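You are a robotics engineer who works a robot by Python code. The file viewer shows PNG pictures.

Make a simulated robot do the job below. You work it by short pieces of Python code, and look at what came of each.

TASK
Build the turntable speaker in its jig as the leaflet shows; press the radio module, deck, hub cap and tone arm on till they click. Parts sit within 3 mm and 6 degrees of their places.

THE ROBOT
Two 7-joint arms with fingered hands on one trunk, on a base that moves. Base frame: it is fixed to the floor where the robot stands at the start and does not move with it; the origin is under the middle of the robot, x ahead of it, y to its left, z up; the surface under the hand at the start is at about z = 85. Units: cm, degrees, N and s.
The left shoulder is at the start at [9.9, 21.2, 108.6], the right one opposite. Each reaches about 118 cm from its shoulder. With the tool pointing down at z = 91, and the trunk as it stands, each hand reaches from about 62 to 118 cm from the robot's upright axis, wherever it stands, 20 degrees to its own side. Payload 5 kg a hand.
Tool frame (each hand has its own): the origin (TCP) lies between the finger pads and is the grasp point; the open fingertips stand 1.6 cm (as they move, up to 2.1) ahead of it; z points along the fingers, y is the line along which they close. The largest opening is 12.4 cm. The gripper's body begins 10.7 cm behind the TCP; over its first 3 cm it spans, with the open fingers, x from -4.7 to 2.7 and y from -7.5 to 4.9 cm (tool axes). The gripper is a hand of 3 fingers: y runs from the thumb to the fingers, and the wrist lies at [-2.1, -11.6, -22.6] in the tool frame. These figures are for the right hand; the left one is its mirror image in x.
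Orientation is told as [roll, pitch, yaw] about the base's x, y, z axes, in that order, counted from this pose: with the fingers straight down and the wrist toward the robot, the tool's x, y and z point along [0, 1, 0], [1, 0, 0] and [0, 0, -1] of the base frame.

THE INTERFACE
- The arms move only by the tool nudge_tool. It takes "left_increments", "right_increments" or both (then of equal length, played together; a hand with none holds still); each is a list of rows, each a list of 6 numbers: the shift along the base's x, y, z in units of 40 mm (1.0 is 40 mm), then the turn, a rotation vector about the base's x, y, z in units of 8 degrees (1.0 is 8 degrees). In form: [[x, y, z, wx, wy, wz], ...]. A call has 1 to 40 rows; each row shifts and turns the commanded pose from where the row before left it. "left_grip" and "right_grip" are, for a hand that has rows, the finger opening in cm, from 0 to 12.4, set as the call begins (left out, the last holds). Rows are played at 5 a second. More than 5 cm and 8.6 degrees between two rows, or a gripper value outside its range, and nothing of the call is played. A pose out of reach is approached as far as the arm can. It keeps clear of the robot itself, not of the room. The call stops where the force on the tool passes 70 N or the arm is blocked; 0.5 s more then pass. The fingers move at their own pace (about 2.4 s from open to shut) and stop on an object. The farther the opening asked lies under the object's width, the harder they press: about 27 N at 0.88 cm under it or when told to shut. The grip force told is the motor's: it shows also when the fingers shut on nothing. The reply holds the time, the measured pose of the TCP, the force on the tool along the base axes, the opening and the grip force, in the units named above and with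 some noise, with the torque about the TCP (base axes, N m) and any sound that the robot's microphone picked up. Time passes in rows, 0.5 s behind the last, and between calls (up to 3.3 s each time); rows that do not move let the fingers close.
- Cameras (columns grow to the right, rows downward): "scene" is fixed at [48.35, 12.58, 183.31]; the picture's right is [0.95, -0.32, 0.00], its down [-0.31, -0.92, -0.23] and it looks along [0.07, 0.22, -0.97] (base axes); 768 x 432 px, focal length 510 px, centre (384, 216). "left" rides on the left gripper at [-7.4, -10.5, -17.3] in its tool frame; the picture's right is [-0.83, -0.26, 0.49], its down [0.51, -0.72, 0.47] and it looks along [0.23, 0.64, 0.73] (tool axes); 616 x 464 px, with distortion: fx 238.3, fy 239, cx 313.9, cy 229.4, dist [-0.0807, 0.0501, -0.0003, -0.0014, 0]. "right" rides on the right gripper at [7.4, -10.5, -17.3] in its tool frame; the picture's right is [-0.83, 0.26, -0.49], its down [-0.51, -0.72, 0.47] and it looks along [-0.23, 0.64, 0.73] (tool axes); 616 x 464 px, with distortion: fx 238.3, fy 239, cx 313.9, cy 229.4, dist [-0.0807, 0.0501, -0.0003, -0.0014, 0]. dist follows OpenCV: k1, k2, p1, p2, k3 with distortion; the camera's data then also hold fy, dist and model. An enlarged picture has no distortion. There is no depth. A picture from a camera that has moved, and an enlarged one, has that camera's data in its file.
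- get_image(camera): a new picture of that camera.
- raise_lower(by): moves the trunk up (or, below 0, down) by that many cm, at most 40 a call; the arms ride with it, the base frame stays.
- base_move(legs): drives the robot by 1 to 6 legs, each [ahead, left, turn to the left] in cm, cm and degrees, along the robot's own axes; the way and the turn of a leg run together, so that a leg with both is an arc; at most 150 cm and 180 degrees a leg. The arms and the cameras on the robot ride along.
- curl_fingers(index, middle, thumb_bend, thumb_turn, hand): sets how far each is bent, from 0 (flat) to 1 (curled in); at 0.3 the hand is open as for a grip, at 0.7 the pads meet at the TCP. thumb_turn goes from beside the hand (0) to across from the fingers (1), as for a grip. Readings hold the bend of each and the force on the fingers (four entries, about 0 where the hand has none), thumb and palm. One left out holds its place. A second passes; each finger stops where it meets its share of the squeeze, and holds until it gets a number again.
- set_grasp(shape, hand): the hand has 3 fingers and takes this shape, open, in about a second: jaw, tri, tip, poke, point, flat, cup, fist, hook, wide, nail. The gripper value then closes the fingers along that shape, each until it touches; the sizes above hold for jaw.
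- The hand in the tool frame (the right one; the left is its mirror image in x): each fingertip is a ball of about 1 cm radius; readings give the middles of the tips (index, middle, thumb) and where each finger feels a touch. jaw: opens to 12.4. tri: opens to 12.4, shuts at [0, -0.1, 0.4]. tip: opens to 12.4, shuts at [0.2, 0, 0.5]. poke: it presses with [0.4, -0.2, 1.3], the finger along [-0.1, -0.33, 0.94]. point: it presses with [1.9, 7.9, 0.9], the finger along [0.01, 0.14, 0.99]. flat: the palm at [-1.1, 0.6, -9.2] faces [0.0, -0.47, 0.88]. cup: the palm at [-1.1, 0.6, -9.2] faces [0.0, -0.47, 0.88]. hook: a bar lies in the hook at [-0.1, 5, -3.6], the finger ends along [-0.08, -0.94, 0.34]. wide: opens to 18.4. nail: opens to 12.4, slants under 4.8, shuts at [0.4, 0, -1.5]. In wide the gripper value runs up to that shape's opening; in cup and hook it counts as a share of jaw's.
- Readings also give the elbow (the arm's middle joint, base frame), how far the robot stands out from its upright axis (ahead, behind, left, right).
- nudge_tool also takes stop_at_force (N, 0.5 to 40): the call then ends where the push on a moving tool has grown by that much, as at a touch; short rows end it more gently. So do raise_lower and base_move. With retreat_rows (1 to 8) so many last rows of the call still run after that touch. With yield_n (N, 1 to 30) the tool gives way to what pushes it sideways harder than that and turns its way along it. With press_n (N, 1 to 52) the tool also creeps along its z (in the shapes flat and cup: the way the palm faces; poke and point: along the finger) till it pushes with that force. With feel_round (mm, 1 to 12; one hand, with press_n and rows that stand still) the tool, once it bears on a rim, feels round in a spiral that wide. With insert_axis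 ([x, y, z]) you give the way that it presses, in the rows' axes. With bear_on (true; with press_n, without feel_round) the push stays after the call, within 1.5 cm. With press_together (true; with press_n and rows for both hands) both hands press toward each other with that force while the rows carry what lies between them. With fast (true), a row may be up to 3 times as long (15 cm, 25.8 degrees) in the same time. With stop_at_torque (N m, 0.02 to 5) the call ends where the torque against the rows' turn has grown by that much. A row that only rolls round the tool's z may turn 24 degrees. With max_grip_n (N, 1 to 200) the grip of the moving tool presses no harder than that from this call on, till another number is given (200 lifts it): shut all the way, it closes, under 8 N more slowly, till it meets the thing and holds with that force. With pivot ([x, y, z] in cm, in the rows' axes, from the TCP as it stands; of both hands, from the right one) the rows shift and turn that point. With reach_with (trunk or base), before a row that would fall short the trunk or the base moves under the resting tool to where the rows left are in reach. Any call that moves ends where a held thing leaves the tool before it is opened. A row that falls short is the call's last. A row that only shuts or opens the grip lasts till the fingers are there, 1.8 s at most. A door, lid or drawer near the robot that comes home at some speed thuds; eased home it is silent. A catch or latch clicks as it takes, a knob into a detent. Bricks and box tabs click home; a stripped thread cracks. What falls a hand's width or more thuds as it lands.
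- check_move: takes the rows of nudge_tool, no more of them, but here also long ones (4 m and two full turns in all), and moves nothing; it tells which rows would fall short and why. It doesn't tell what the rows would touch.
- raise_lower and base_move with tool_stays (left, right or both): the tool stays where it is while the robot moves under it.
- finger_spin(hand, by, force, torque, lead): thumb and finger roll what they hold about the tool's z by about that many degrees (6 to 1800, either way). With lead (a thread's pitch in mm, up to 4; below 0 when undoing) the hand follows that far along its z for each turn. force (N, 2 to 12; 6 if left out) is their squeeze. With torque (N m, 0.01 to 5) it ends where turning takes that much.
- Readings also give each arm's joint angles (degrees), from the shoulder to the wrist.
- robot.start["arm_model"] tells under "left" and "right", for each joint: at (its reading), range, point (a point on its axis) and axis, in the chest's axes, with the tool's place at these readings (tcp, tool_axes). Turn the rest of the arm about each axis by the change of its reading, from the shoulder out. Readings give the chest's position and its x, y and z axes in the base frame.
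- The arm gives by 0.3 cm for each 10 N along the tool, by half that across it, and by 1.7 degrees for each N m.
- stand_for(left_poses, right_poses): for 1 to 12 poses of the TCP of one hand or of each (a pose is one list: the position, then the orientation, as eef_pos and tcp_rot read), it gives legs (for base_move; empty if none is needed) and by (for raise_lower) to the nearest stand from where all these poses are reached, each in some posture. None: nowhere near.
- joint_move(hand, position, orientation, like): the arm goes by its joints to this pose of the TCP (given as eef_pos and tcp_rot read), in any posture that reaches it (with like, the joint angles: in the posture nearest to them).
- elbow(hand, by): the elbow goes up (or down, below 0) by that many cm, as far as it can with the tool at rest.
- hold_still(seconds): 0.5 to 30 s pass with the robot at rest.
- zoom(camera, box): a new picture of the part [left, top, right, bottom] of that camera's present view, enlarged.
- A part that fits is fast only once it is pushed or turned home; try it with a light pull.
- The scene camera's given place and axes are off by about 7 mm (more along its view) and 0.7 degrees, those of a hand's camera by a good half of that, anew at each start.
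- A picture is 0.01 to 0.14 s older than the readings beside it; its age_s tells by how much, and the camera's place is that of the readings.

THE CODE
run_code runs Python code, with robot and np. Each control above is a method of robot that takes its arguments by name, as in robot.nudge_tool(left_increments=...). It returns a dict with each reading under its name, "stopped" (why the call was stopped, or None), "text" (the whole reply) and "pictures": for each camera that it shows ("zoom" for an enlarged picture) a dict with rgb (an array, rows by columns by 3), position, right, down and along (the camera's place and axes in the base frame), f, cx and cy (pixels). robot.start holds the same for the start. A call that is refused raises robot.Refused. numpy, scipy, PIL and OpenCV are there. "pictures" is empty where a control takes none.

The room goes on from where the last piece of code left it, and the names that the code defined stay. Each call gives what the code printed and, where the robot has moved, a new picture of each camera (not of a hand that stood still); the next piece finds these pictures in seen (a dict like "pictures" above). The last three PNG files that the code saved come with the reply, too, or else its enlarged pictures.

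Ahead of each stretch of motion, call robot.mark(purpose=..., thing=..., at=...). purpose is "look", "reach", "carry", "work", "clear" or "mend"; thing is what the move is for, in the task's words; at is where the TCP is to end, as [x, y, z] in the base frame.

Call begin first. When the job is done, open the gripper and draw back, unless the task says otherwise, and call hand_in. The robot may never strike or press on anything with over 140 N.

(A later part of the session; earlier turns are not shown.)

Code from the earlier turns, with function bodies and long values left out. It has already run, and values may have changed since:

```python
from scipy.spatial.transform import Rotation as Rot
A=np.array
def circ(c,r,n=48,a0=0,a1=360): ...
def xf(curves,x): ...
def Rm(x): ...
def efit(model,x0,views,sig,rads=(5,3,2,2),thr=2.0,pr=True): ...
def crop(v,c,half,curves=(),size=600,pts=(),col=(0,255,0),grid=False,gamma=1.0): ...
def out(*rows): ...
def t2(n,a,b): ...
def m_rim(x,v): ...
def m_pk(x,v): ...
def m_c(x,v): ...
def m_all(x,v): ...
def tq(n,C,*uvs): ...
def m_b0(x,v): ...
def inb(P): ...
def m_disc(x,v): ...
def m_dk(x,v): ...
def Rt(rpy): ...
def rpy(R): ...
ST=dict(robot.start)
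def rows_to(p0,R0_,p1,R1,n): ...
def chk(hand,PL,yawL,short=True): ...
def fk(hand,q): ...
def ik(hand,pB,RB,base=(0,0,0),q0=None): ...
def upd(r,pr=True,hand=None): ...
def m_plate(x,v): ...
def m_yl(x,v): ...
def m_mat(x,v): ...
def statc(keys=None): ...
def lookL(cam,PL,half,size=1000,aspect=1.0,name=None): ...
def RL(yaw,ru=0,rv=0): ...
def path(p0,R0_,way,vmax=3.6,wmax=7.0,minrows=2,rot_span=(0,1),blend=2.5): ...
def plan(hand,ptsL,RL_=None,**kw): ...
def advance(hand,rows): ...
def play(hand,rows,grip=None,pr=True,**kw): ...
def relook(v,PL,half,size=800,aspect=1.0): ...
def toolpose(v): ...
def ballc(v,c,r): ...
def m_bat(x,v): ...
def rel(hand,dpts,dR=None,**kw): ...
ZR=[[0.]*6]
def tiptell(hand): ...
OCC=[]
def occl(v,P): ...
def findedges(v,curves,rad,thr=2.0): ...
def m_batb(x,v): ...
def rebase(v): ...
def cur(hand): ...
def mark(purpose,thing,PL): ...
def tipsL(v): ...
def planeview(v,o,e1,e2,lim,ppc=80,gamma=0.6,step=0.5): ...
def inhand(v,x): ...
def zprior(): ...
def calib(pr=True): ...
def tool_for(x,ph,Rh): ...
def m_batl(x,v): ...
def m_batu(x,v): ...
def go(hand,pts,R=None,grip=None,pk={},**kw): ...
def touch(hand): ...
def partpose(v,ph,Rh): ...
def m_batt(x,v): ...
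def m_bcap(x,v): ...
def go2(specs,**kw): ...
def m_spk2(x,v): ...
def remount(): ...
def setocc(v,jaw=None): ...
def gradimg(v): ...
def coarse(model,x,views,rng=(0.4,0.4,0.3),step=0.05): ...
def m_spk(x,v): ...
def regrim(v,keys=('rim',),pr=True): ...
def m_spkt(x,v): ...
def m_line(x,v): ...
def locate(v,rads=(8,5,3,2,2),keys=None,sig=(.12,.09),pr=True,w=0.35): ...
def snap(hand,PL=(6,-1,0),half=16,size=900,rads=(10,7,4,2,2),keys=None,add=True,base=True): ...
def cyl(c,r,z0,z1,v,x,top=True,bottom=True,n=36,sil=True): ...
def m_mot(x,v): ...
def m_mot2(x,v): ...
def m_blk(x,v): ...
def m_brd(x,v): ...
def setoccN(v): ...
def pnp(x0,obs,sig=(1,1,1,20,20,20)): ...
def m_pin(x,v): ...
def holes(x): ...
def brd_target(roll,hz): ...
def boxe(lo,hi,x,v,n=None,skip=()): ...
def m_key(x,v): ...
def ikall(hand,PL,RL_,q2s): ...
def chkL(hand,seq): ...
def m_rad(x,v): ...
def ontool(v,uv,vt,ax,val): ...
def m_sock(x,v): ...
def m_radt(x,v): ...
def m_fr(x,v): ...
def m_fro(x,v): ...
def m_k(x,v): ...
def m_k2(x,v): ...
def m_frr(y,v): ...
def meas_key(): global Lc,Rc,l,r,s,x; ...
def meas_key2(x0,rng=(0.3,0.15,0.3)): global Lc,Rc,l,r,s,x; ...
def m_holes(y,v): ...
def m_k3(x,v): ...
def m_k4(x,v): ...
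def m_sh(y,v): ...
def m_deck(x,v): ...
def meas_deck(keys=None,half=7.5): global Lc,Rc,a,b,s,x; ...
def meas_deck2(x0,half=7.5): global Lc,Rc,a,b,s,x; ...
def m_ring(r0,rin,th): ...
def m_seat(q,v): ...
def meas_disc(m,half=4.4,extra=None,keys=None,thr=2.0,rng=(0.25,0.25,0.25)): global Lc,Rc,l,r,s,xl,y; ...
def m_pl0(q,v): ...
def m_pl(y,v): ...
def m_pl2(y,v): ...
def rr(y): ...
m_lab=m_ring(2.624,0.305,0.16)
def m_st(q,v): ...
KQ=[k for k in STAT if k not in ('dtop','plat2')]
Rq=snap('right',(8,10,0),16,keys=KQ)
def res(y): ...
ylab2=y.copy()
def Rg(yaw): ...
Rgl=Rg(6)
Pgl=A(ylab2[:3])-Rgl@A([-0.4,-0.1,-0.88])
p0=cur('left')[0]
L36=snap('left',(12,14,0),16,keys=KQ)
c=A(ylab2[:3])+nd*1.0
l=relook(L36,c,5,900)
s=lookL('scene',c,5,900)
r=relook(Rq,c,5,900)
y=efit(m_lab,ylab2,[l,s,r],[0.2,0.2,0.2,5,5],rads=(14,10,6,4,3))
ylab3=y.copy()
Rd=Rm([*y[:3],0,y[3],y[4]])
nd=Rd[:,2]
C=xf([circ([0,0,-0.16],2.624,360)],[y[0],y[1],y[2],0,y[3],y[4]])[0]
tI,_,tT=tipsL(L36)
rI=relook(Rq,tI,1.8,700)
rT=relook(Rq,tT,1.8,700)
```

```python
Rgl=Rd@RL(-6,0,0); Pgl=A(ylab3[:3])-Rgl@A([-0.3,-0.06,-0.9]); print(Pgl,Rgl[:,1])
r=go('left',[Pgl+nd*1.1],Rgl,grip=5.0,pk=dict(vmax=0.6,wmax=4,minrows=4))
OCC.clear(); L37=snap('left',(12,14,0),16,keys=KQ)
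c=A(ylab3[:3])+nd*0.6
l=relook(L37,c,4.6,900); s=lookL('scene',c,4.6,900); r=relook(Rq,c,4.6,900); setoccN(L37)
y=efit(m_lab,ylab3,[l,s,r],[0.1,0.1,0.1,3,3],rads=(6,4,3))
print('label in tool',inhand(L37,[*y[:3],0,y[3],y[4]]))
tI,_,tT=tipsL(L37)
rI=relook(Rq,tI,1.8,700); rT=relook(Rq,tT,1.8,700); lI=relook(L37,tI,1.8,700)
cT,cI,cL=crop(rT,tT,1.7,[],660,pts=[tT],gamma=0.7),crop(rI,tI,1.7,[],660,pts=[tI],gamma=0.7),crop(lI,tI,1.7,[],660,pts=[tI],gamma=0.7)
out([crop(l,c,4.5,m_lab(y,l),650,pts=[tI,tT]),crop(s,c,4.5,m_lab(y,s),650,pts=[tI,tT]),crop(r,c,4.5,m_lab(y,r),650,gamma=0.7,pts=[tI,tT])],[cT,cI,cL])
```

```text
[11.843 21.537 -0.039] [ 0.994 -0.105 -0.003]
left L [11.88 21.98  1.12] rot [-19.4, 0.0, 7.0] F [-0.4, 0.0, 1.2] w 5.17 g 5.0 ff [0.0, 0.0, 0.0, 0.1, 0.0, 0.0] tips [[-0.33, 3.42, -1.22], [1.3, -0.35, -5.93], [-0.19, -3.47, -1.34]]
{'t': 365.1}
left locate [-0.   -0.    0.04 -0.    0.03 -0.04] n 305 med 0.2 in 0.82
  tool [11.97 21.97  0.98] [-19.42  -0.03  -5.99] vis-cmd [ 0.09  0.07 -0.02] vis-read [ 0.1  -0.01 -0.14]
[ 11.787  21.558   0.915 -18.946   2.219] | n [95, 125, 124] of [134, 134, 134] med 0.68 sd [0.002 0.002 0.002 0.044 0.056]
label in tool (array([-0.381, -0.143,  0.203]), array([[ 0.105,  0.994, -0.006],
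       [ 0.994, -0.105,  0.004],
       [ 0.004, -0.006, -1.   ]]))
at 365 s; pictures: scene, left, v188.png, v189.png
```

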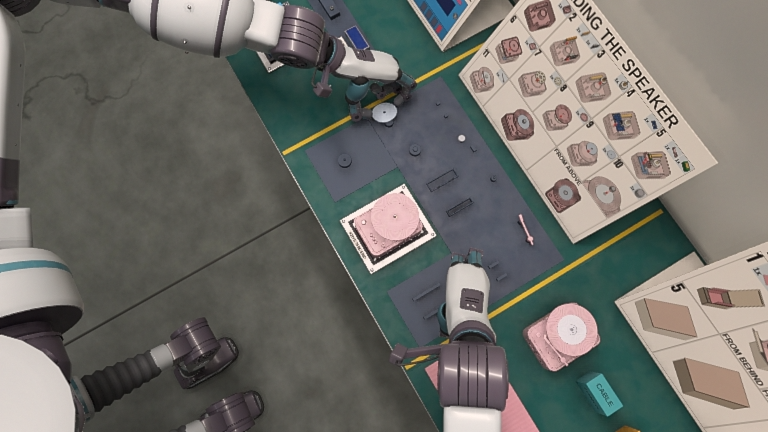

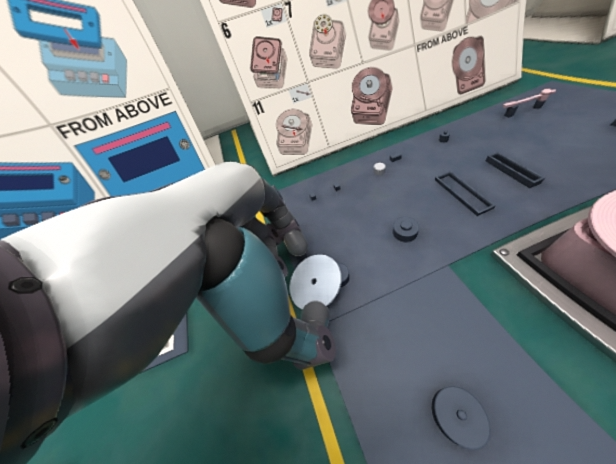

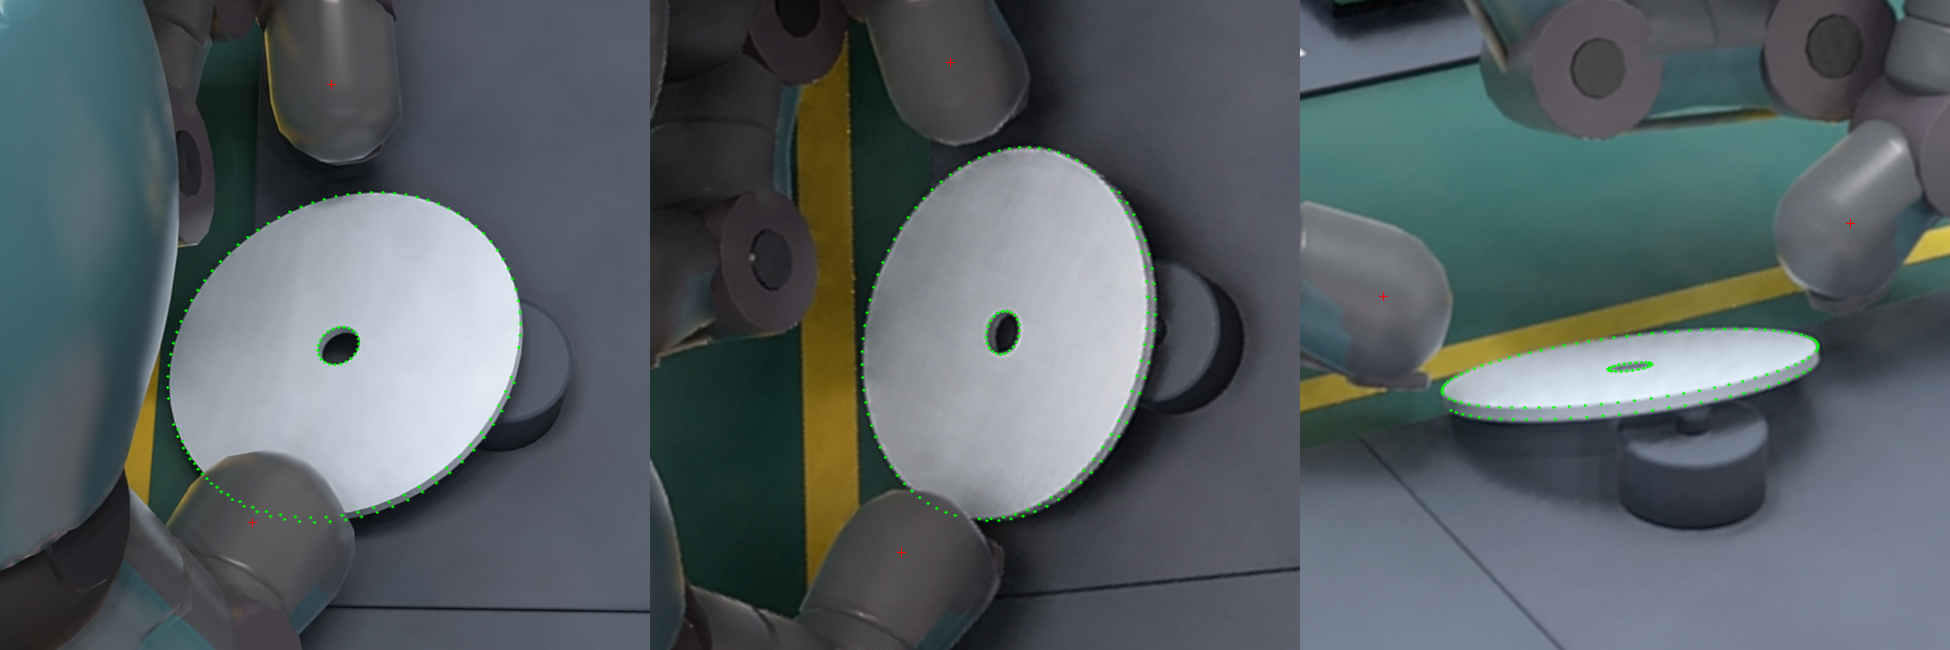

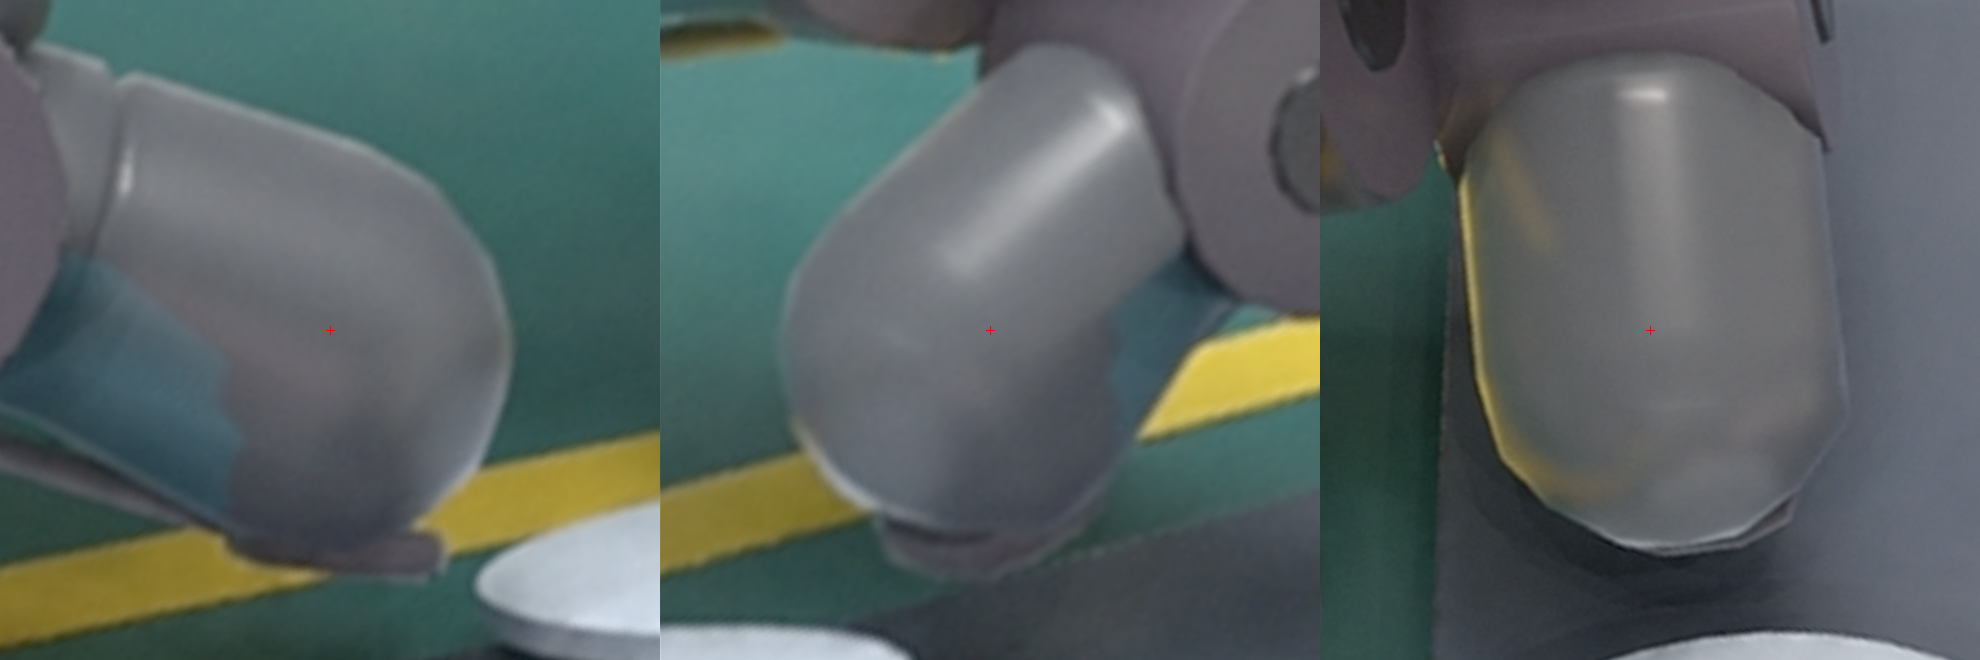

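```python
print(L37['tips'],ST['left_fingertips'],ST['left_width'])
yl_=y.copy(); Rd=Rm([0,0,0,0,yl_[3],yl_[4]]); nd=Rd[:,2]
R1=Rd@RL(-6,0,0)
# lean 1.5 deg so that the thumb (-y) stands lower
Rgl=Rot.from_rotvec(R1[:,0]*np.radians(1.5)).as_matrix()@R1
if (Rgl@A([0,-2.6,0]))@nd>0: Rgl=Rot.from_rotvec(-R1[:,0]*np.radians(1.5)).as_matrix()@R1
print('thumb side rel',(Rgl@A([0,-2.6,0]))@nd)
yc=(L37['tips'][0][1]+L37['tips'][2][1])/2
Pgl=A(yl_[:3])-Rgl@A([-0.28,yc,-0.58]); print(Pgl,yc)
p0=cur('left')[0]; lat=(Pgl-p0)-((Pgl-p0)@nd)*nd; print('lat',lat)
r=go('left',[p0+lat-nd*0.12,Pgl],Rgl,pk=dict(vmax=0.25,wmax=1,minrows=4,blend=0.1,rot_span=(0,0.5)),stop_at_force=2.5); touch('left')
OCC.clear(); L38=snap('left',(12,14,0),16,keys=KQ)
def view_lab(Lv,y0,half=4.2):
    global l,s,r,y
    c=A(y0[:3])+A([0,0,0.3])
    l=relook(Lv,c,half+0.1,900); s=lookL('scene',c,half+0.1,900); r=relook(Rq,c,half+0.1,900); setoccN(Lv)
    y=efit(m_lab,y0,[l,s,r],[0.1,0.1,0.1,3,3],rads=(10,6,4,3))
    a,b=inhand(Lv,[*y[:3],0,y[3],y[4]]); print('label in tool',a,b[:,2],'tips',Lv['tips'][[0,2]])
    tI,_,tT=tipsL(Lv)
    rI=relook(Rq,tI,1.8,700); rT=relook(Rq,tT,1.8,700); lI=relook(Lv,tI,1.8,700)
    cT,cI,cL=crop(rT,tT,1.7,[],660,pts=[tT],gamma=0.7),crop(rI,tI,1.7,[],660,pts=[tI],gamma=0.7),crop(lI,tI,1.7,[],660,pts=[tI],gamma=0.7)
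    out([crop(l,c,half,m_lab(y,l),650,pts=[tI,tT]),crop(s,c,half,m_lab(y,s),650,pts=[tI,tT]),crop(r,c,half,m_lab(y,r),650,gamma=0.7,pts=[tI,tT])],[cT,cI,cL])
view_lab(L38,yl_)
```

```text
[[-0.33  3.42 -1.22]
 [ 1.3  -0.35 -5.93]
 [-0.19 -3.47 -1.34]] [[-0.33, 3.42, -1.22], [1.3, -0.35, -5.93], [-0.19, -3.47, -1.34]] 5.17
thumb side rel -0.06806006560047019
[11.833 21.629  0.276] -0.025000000000000133
lat [-0.112 -0.085  0.034]
left L [11.63 21.66  0.46] rot [-19.0, -1.1, 7.1] F [0.9, -0.1, -0.7] w 4.98 g 0.0 ff [0.0, 0.0, 0.0, 0.0, 0.0, 0.0] tips [[-0.31, 3.48, -1.31], [1.26, -0.42, -5.72], [-0.3, -3.46, -1.54]]
{'t': 366.3}
touch None
left locate [ 0.03  0.2  -0.    0.01  0.01  0.01] n 300 med 0.25 in 0.81
  tool [11.76 21.63  0.38] [-19.05  -0.91  -5.94] vis-cmd [-0.07 -0.    0.11] vis-read [ 0.14 -0.04 -0.08]
[ 11.782  21.556   0.915 -18.883   2.102] | n [89, 120, 125] of [134, 134, 134] med 0.76 sd [0.002 0.002 0.002 0.043 0.048]
label in tool [-0.238  0.034 -0.481] [-0.001  0.017 -1.   ] tips [[-0.31  3.48 -1.31]
 [-0.3  -3.46 -1.54]]
at 366 s; pictures: scene, left, v190.png, v191.png
```

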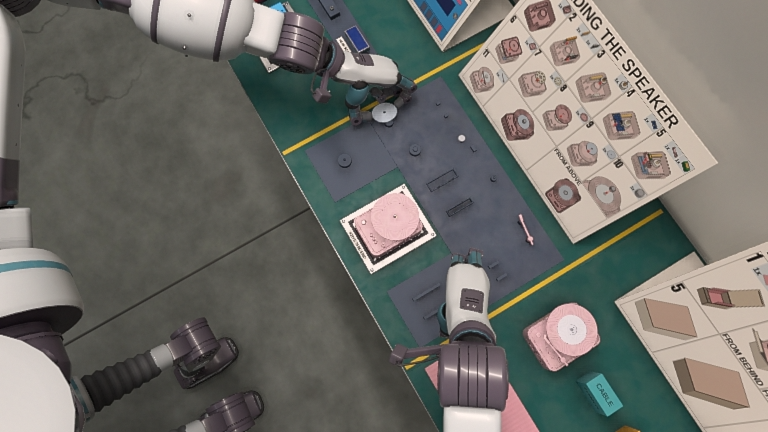

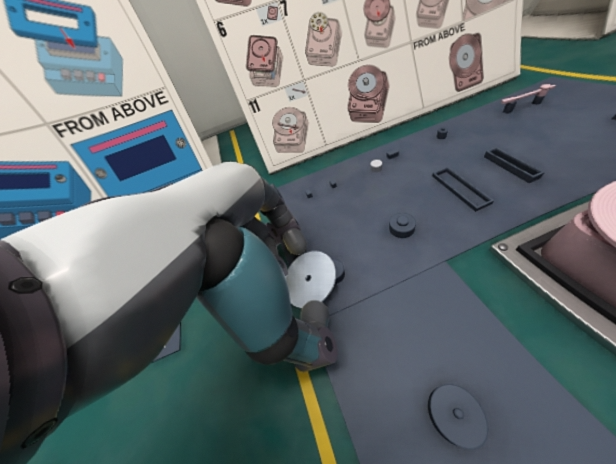

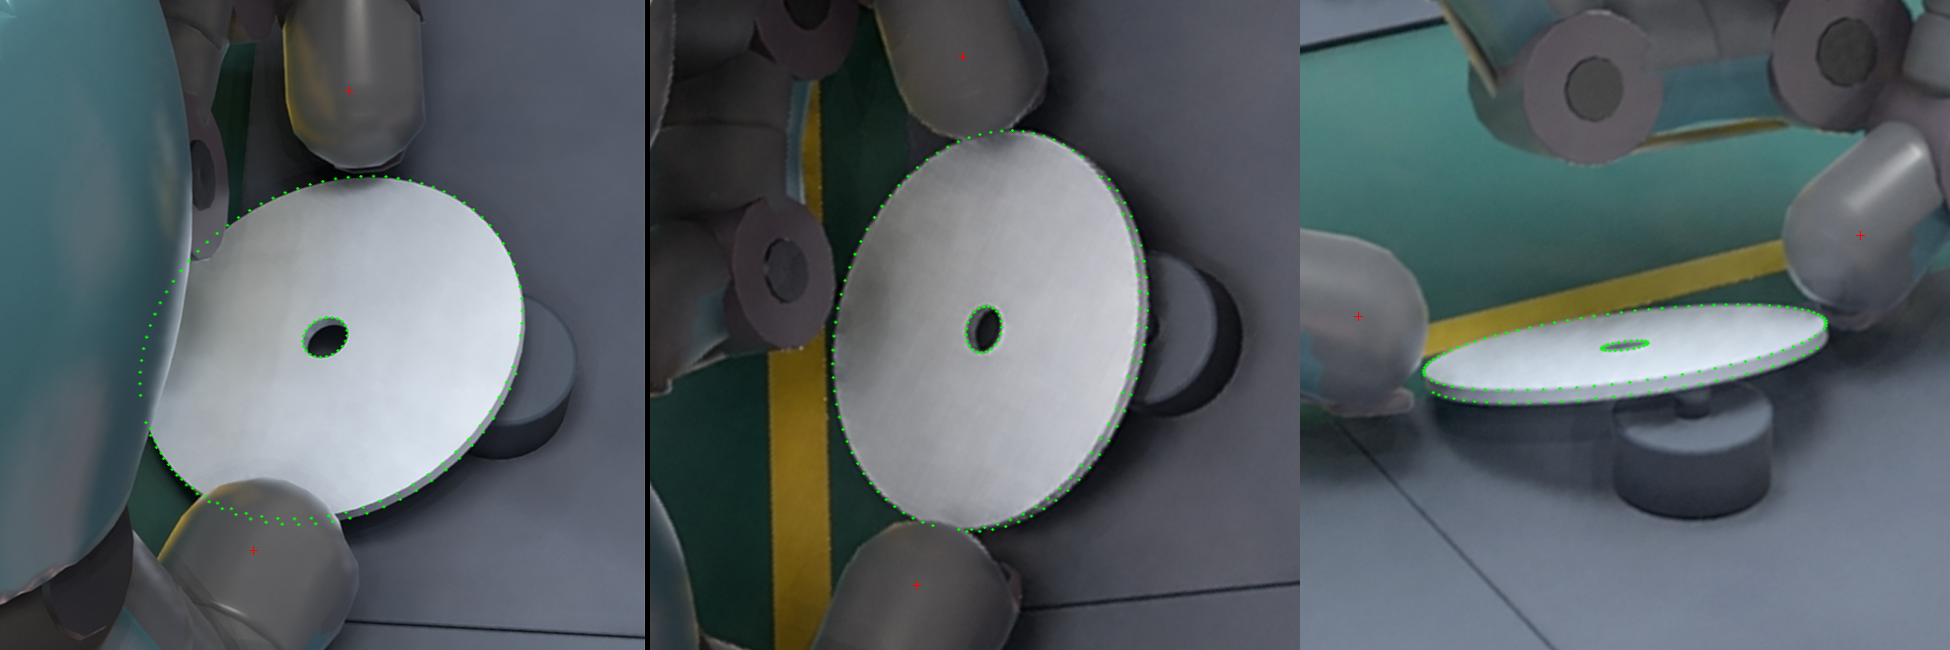

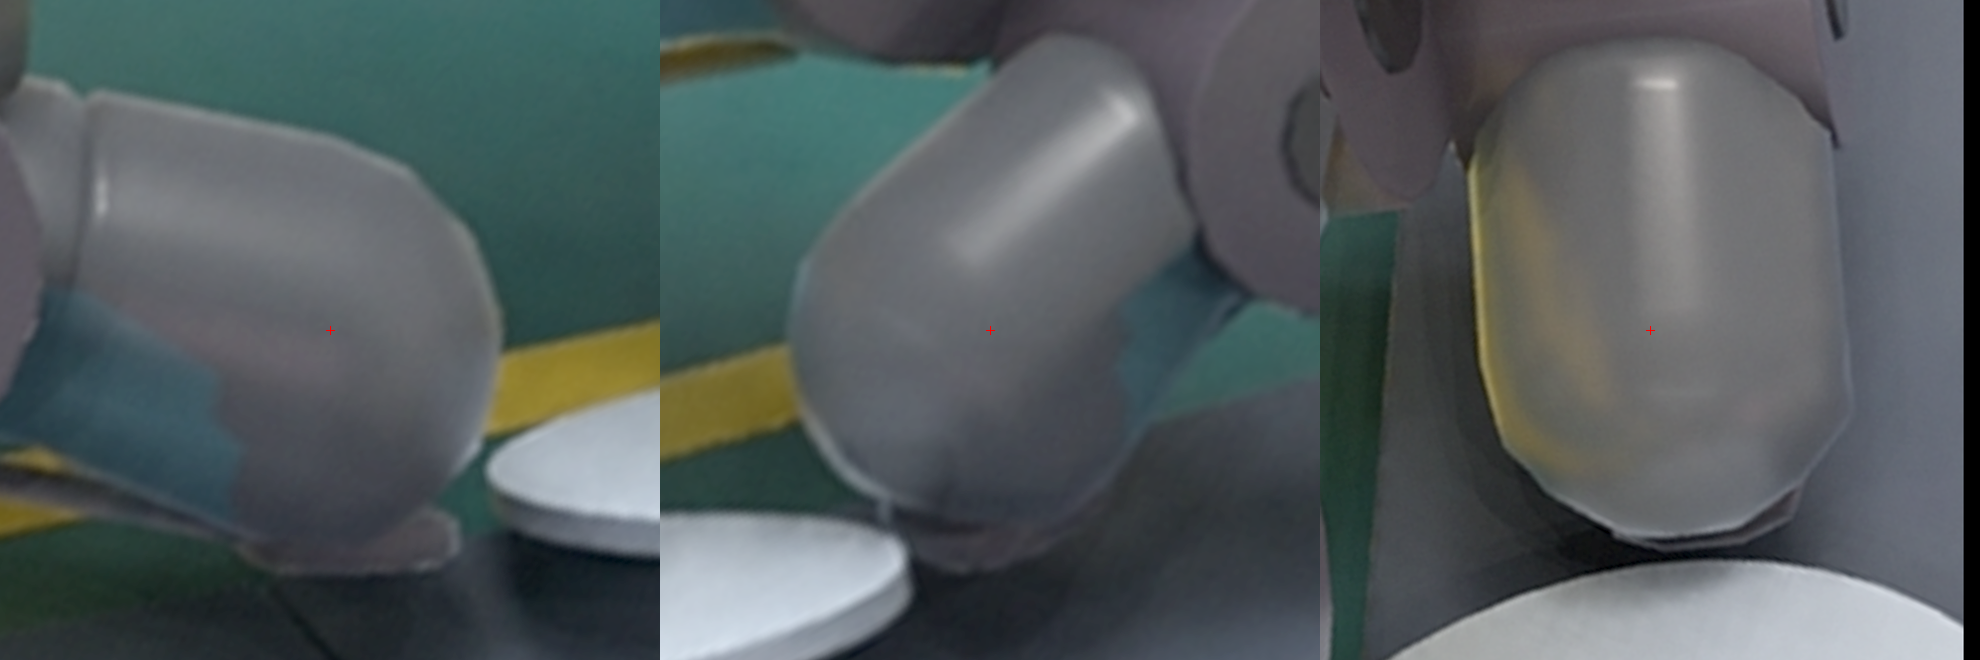

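```python
d=L38['tR']@A([0.05,0.05,0.27])
r=play('left',rel('left',[d],minrows=2),stop_at_force=2.5); touch('left')
OCC.clear(); L39=snap('left',(12,14,0),16,keys=KQ); view_lab(L39,y)
```

```text
left L [11.67 21.3   0.05] rot [-19.0, -1.1, 7.1] F [0.2, 0.1, -0.4] w 4.98 g 0.0 ff [0.0, 0.0, 0.1, 0.0, 0.0, 0.0] tips [[-0.31, 3.48, -1.31], [1.26, -0.42, -5.72], [-0.3, -3.46, -1.54]]
{'t': 367.2}
touch None
left locate [-0.11  0.15 -0.01  0.01  0.04 -0.02] n 304 med 0.27 in 0.79
  tool [11.77 21.48  0.14] [-19.02  -0.86  -5.85] vis-cmd [-0.05 -0.1   0.03] vis-read [0.1  0.18 0.09]
[ 11.78   21.553   0.915 -18.863   2.069] | n [81, 114, 116] of [134, 134, 134] med 0.77 sd [0.002 0.002 0.002 0.042 0.049]
label in tool [-0.187  0.017 -0.757] [-0.001  0.017 -1.   ] tips [[-0.31  3.48 -1.31]
 [-0.3  -3.46 -1.54]]
at 367 s; pictures: scene, v192.png, v193.png
```

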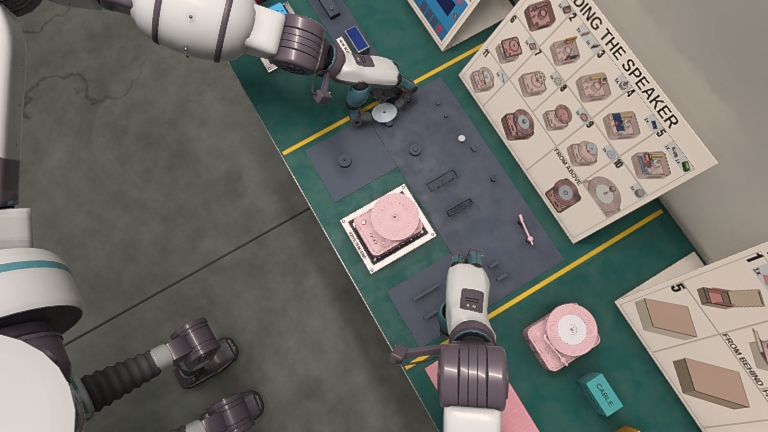

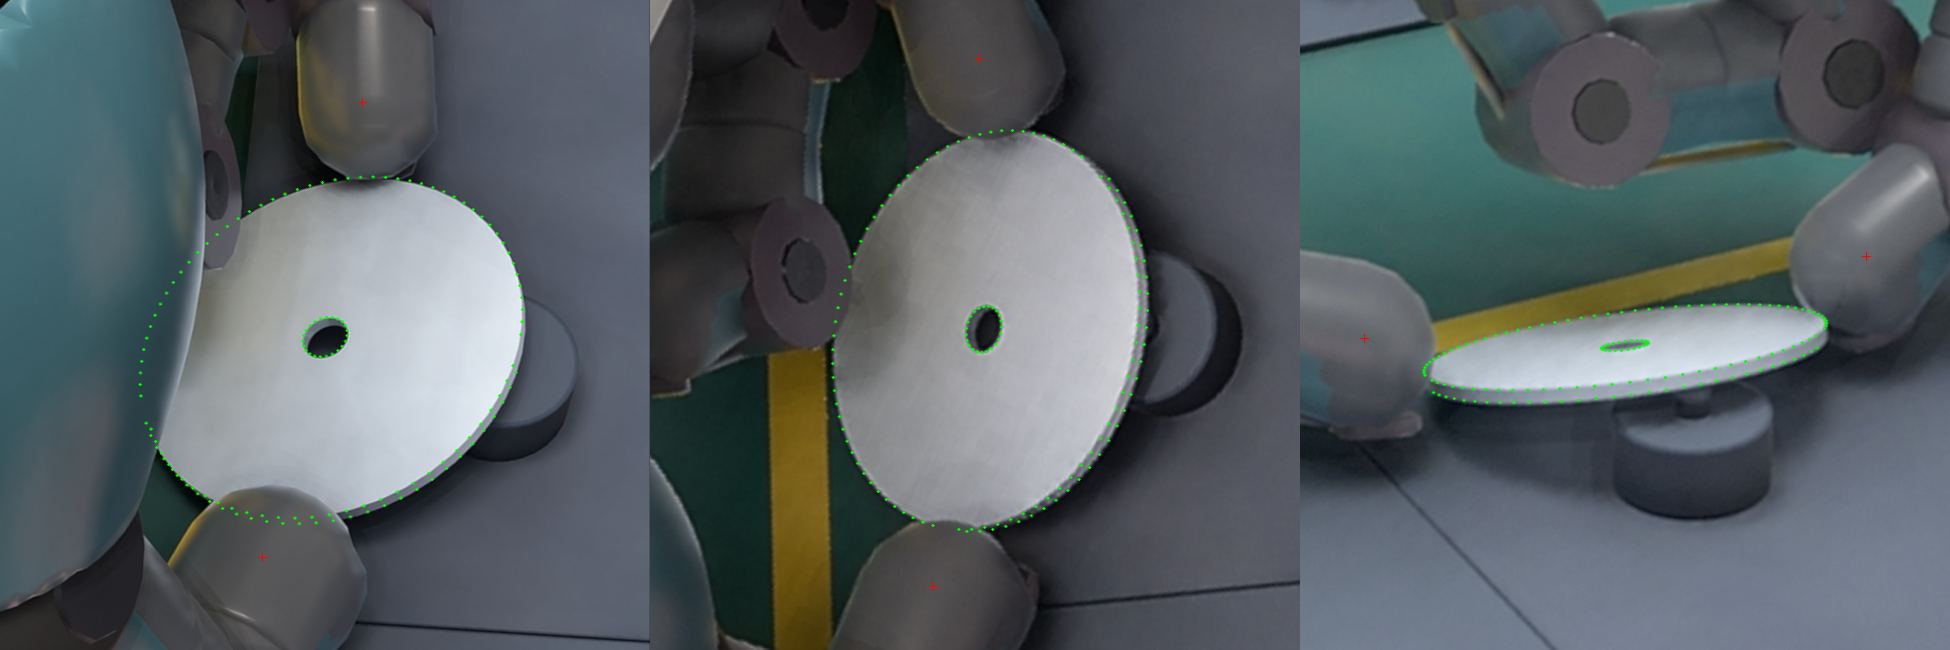

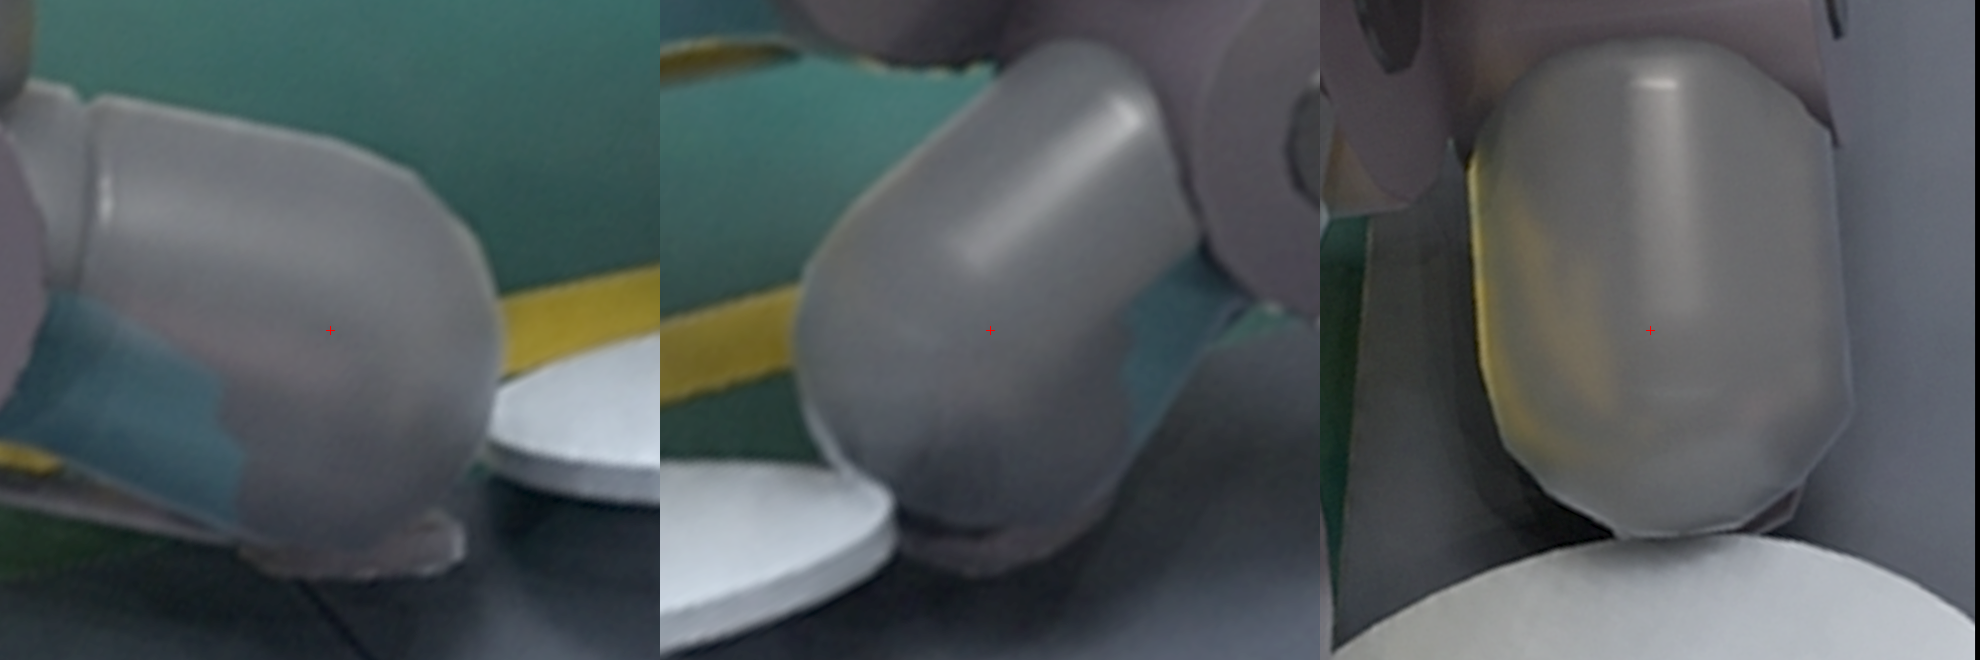

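```python
d=L39['tR']@A([0.17,0.0,0.0])
r=play('left',rel('left',[d],minrows=1)+ZR*5,grip=0,max_grip_n=3); touch('left')
OCC.clear(); L40=snap('left',(12,14,0),16,keys=KQ); view_lab(L40,y)
```

```text
left L [11.83 21.65 -0.04] rot [-19.0, -1.1, 7.1] F [0.3, 0.9, 0.8] w 4.23 g 3.0 ff [4.0, 0.0, 0.0, 0.0, 5.6, 0.0] tips [[-0.28, 3.24, -1.42], [1.22, -0.52, -6.31], [-0.26, -3.16, -1.56]]
{'t': 368.4}
touch [[0.06, 2.61, -0.65], None, [-0.43, -2.47, -0.8]]
left locate [ 0.02  0.12  0.02  0.02  0.05 -0.05] n 308 med 0.21 in 0.78
  tool [11.82 21.71  0.01] [-19.06  -0.96  -5.98] vis-cmd [ 0.04  0.07 -0.07] vis-read [-0.01  0.06  0.05]
[ 11.652  21.567   0.904 -18.916   2.388] | n [87, 112, 97] of [134, 134, 134] med 0.65 sd [0.002 0.002 0.002 0.04  0.054]
label in tool [-0.443 -0.141 -0.794] [ 0.     0.023 -1.   ] tips [[-0.28  3.24 -1.42]
 [-0.26 -3.16 -1.56]]
at 368 s; pictures: scene, left, v194.png, v195.png
```

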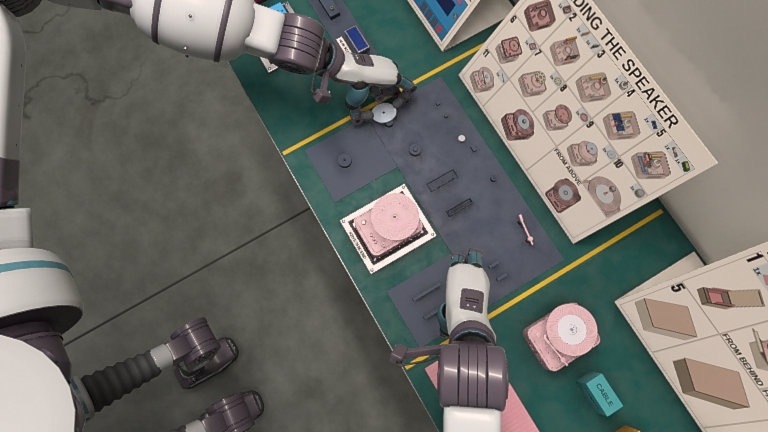

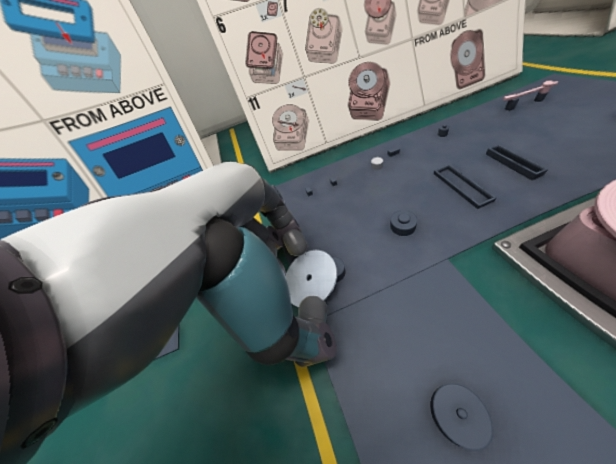

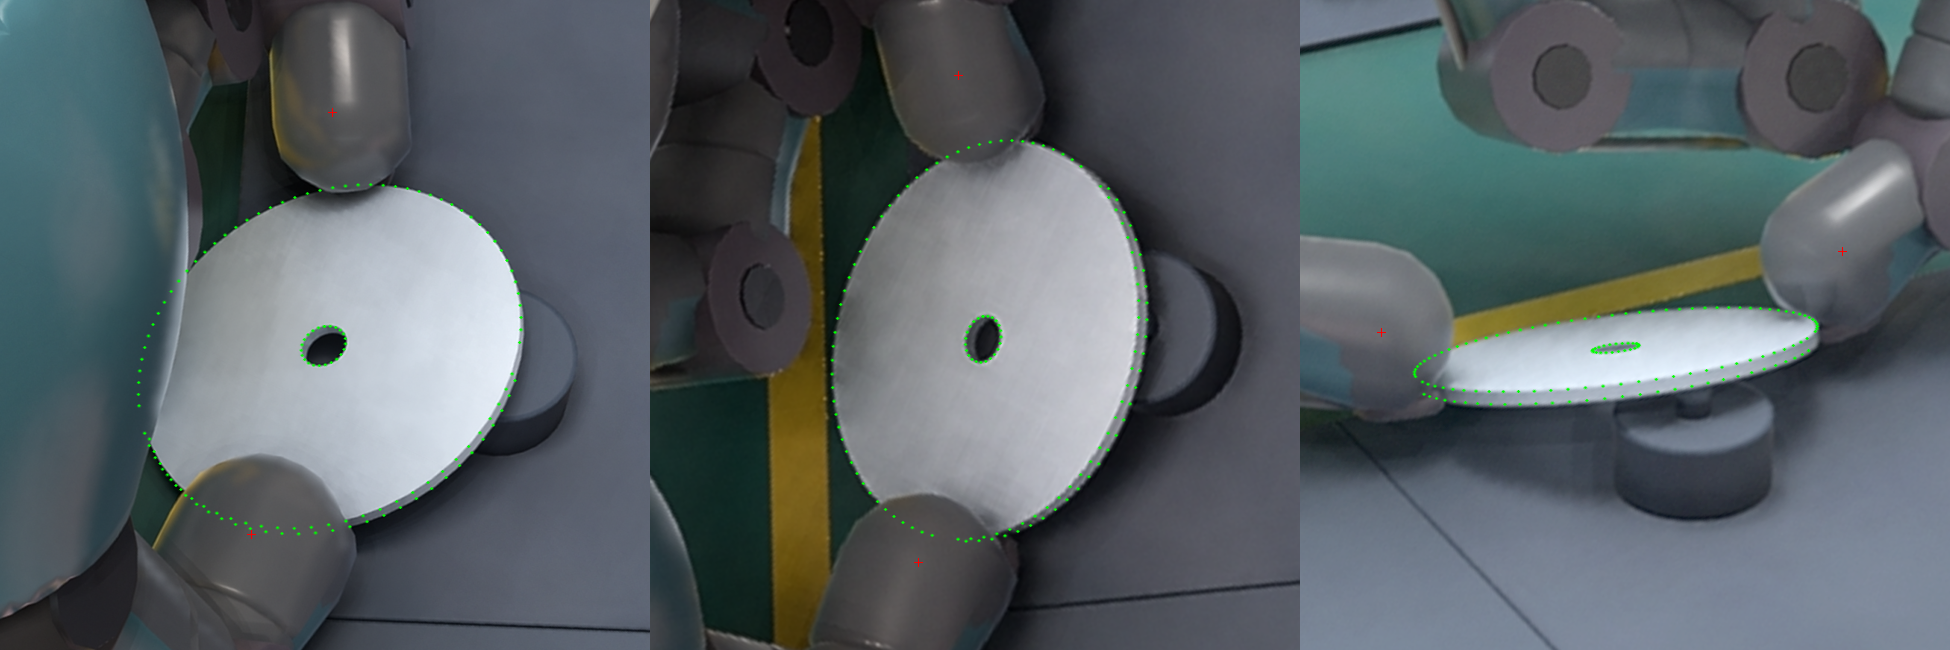

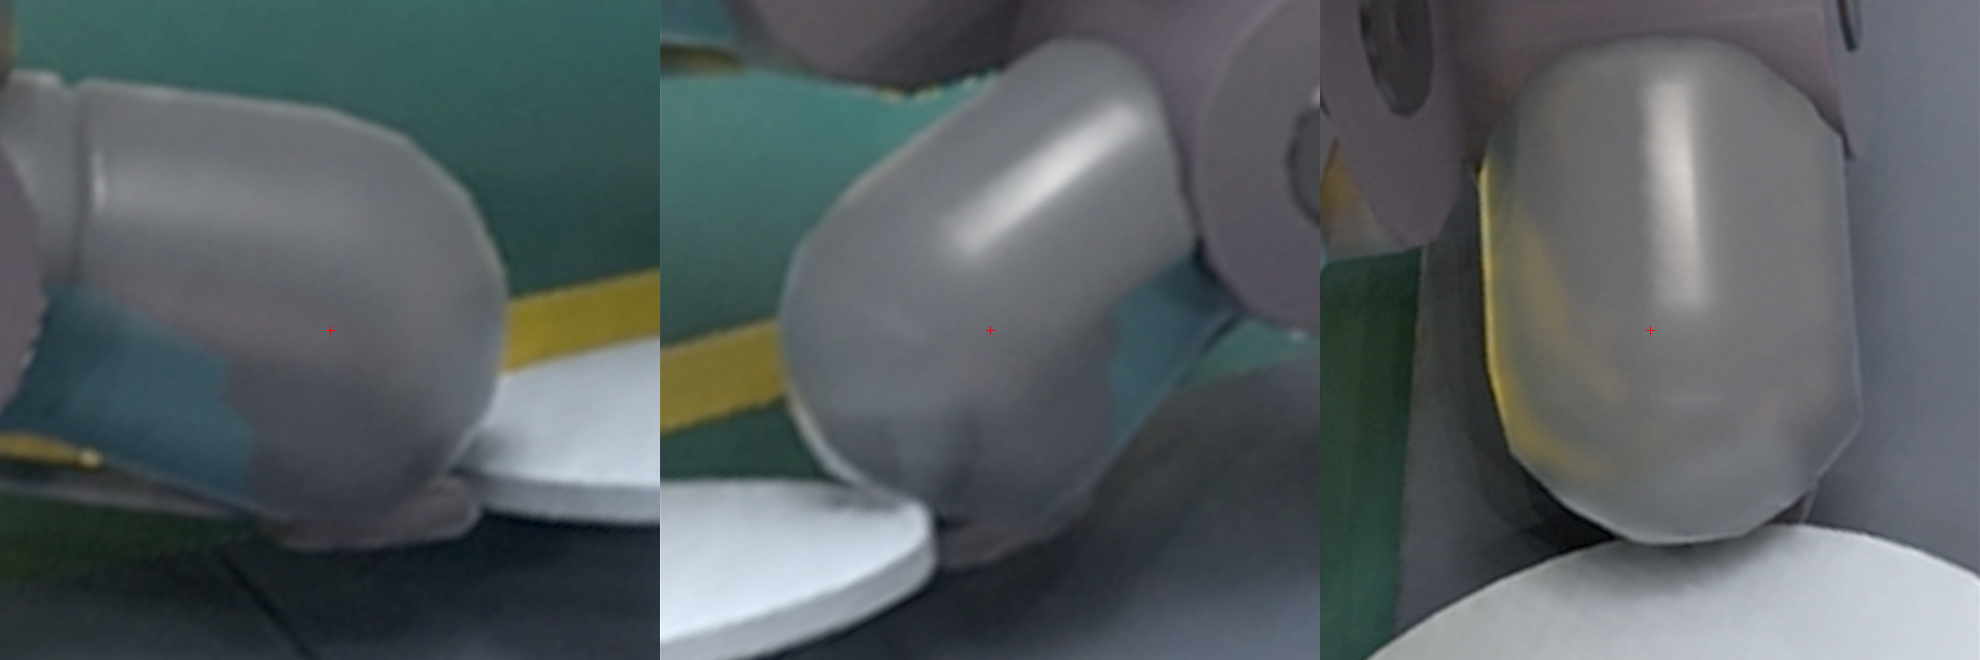

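```python
mark('carry','white label',(2.0,0.6,5.6))
ph0=inhand(L40,[*y[:3],0,y[3],y[4]])
r=play('left',rel('left',[A([0,0.1,1.2])],minrows=4)); touch('left')
OCC.clear(); L41=snap('left',(12,14,0),16,keys=KQ); x=partpose(L41,*ph0); view_lab(L41,A([x[0],x[1],x[2],x[4],x[5]]))
```

```text
left L [11.75 21.78  1.17] rot [-19.0, -1.1, 7.1] F [0.8, -0.4, -0.1] w 4.23 g 3.5 ff [3.8, 0.0, 0.0, 0.1, 5.9, 0.0] tips [[-0.28, 3.24, -1.42], [1.22, -0.52, -6.31], [-0.29, -3.16, -1.69]]
{'t': 369.5}
touch [[0.1, 2.62, -0.59], None, [-0.37, -2.49, -0.8]]
left locate [-0.05  0.    0.04 -0.05  0.06 -0.04] n 315 med 0.21 in 0.79
  tool [11.92 21.83  1.24] [-19.04  -0.98  -6.  ] vis-cmd [0.09 0.02 0.03] vis-read [0.17 0.05 0.07]
[ 11.746  21.682   2.115 -20.765   2.437] | n [86, 108, 103] of [134, 134, 134] med 0.56 sd [0.002 0.002 0.002 0.039 0.048]
label in tool [-0.444 -0.14  -0.777] [ 0.033  0.02  -0.999] tips [[-0.28  3.24 -1.42]
 [-0.29 -3.16 -1.69]]
at 370 s; pictures: scene, left, v196.png, v197.png
```

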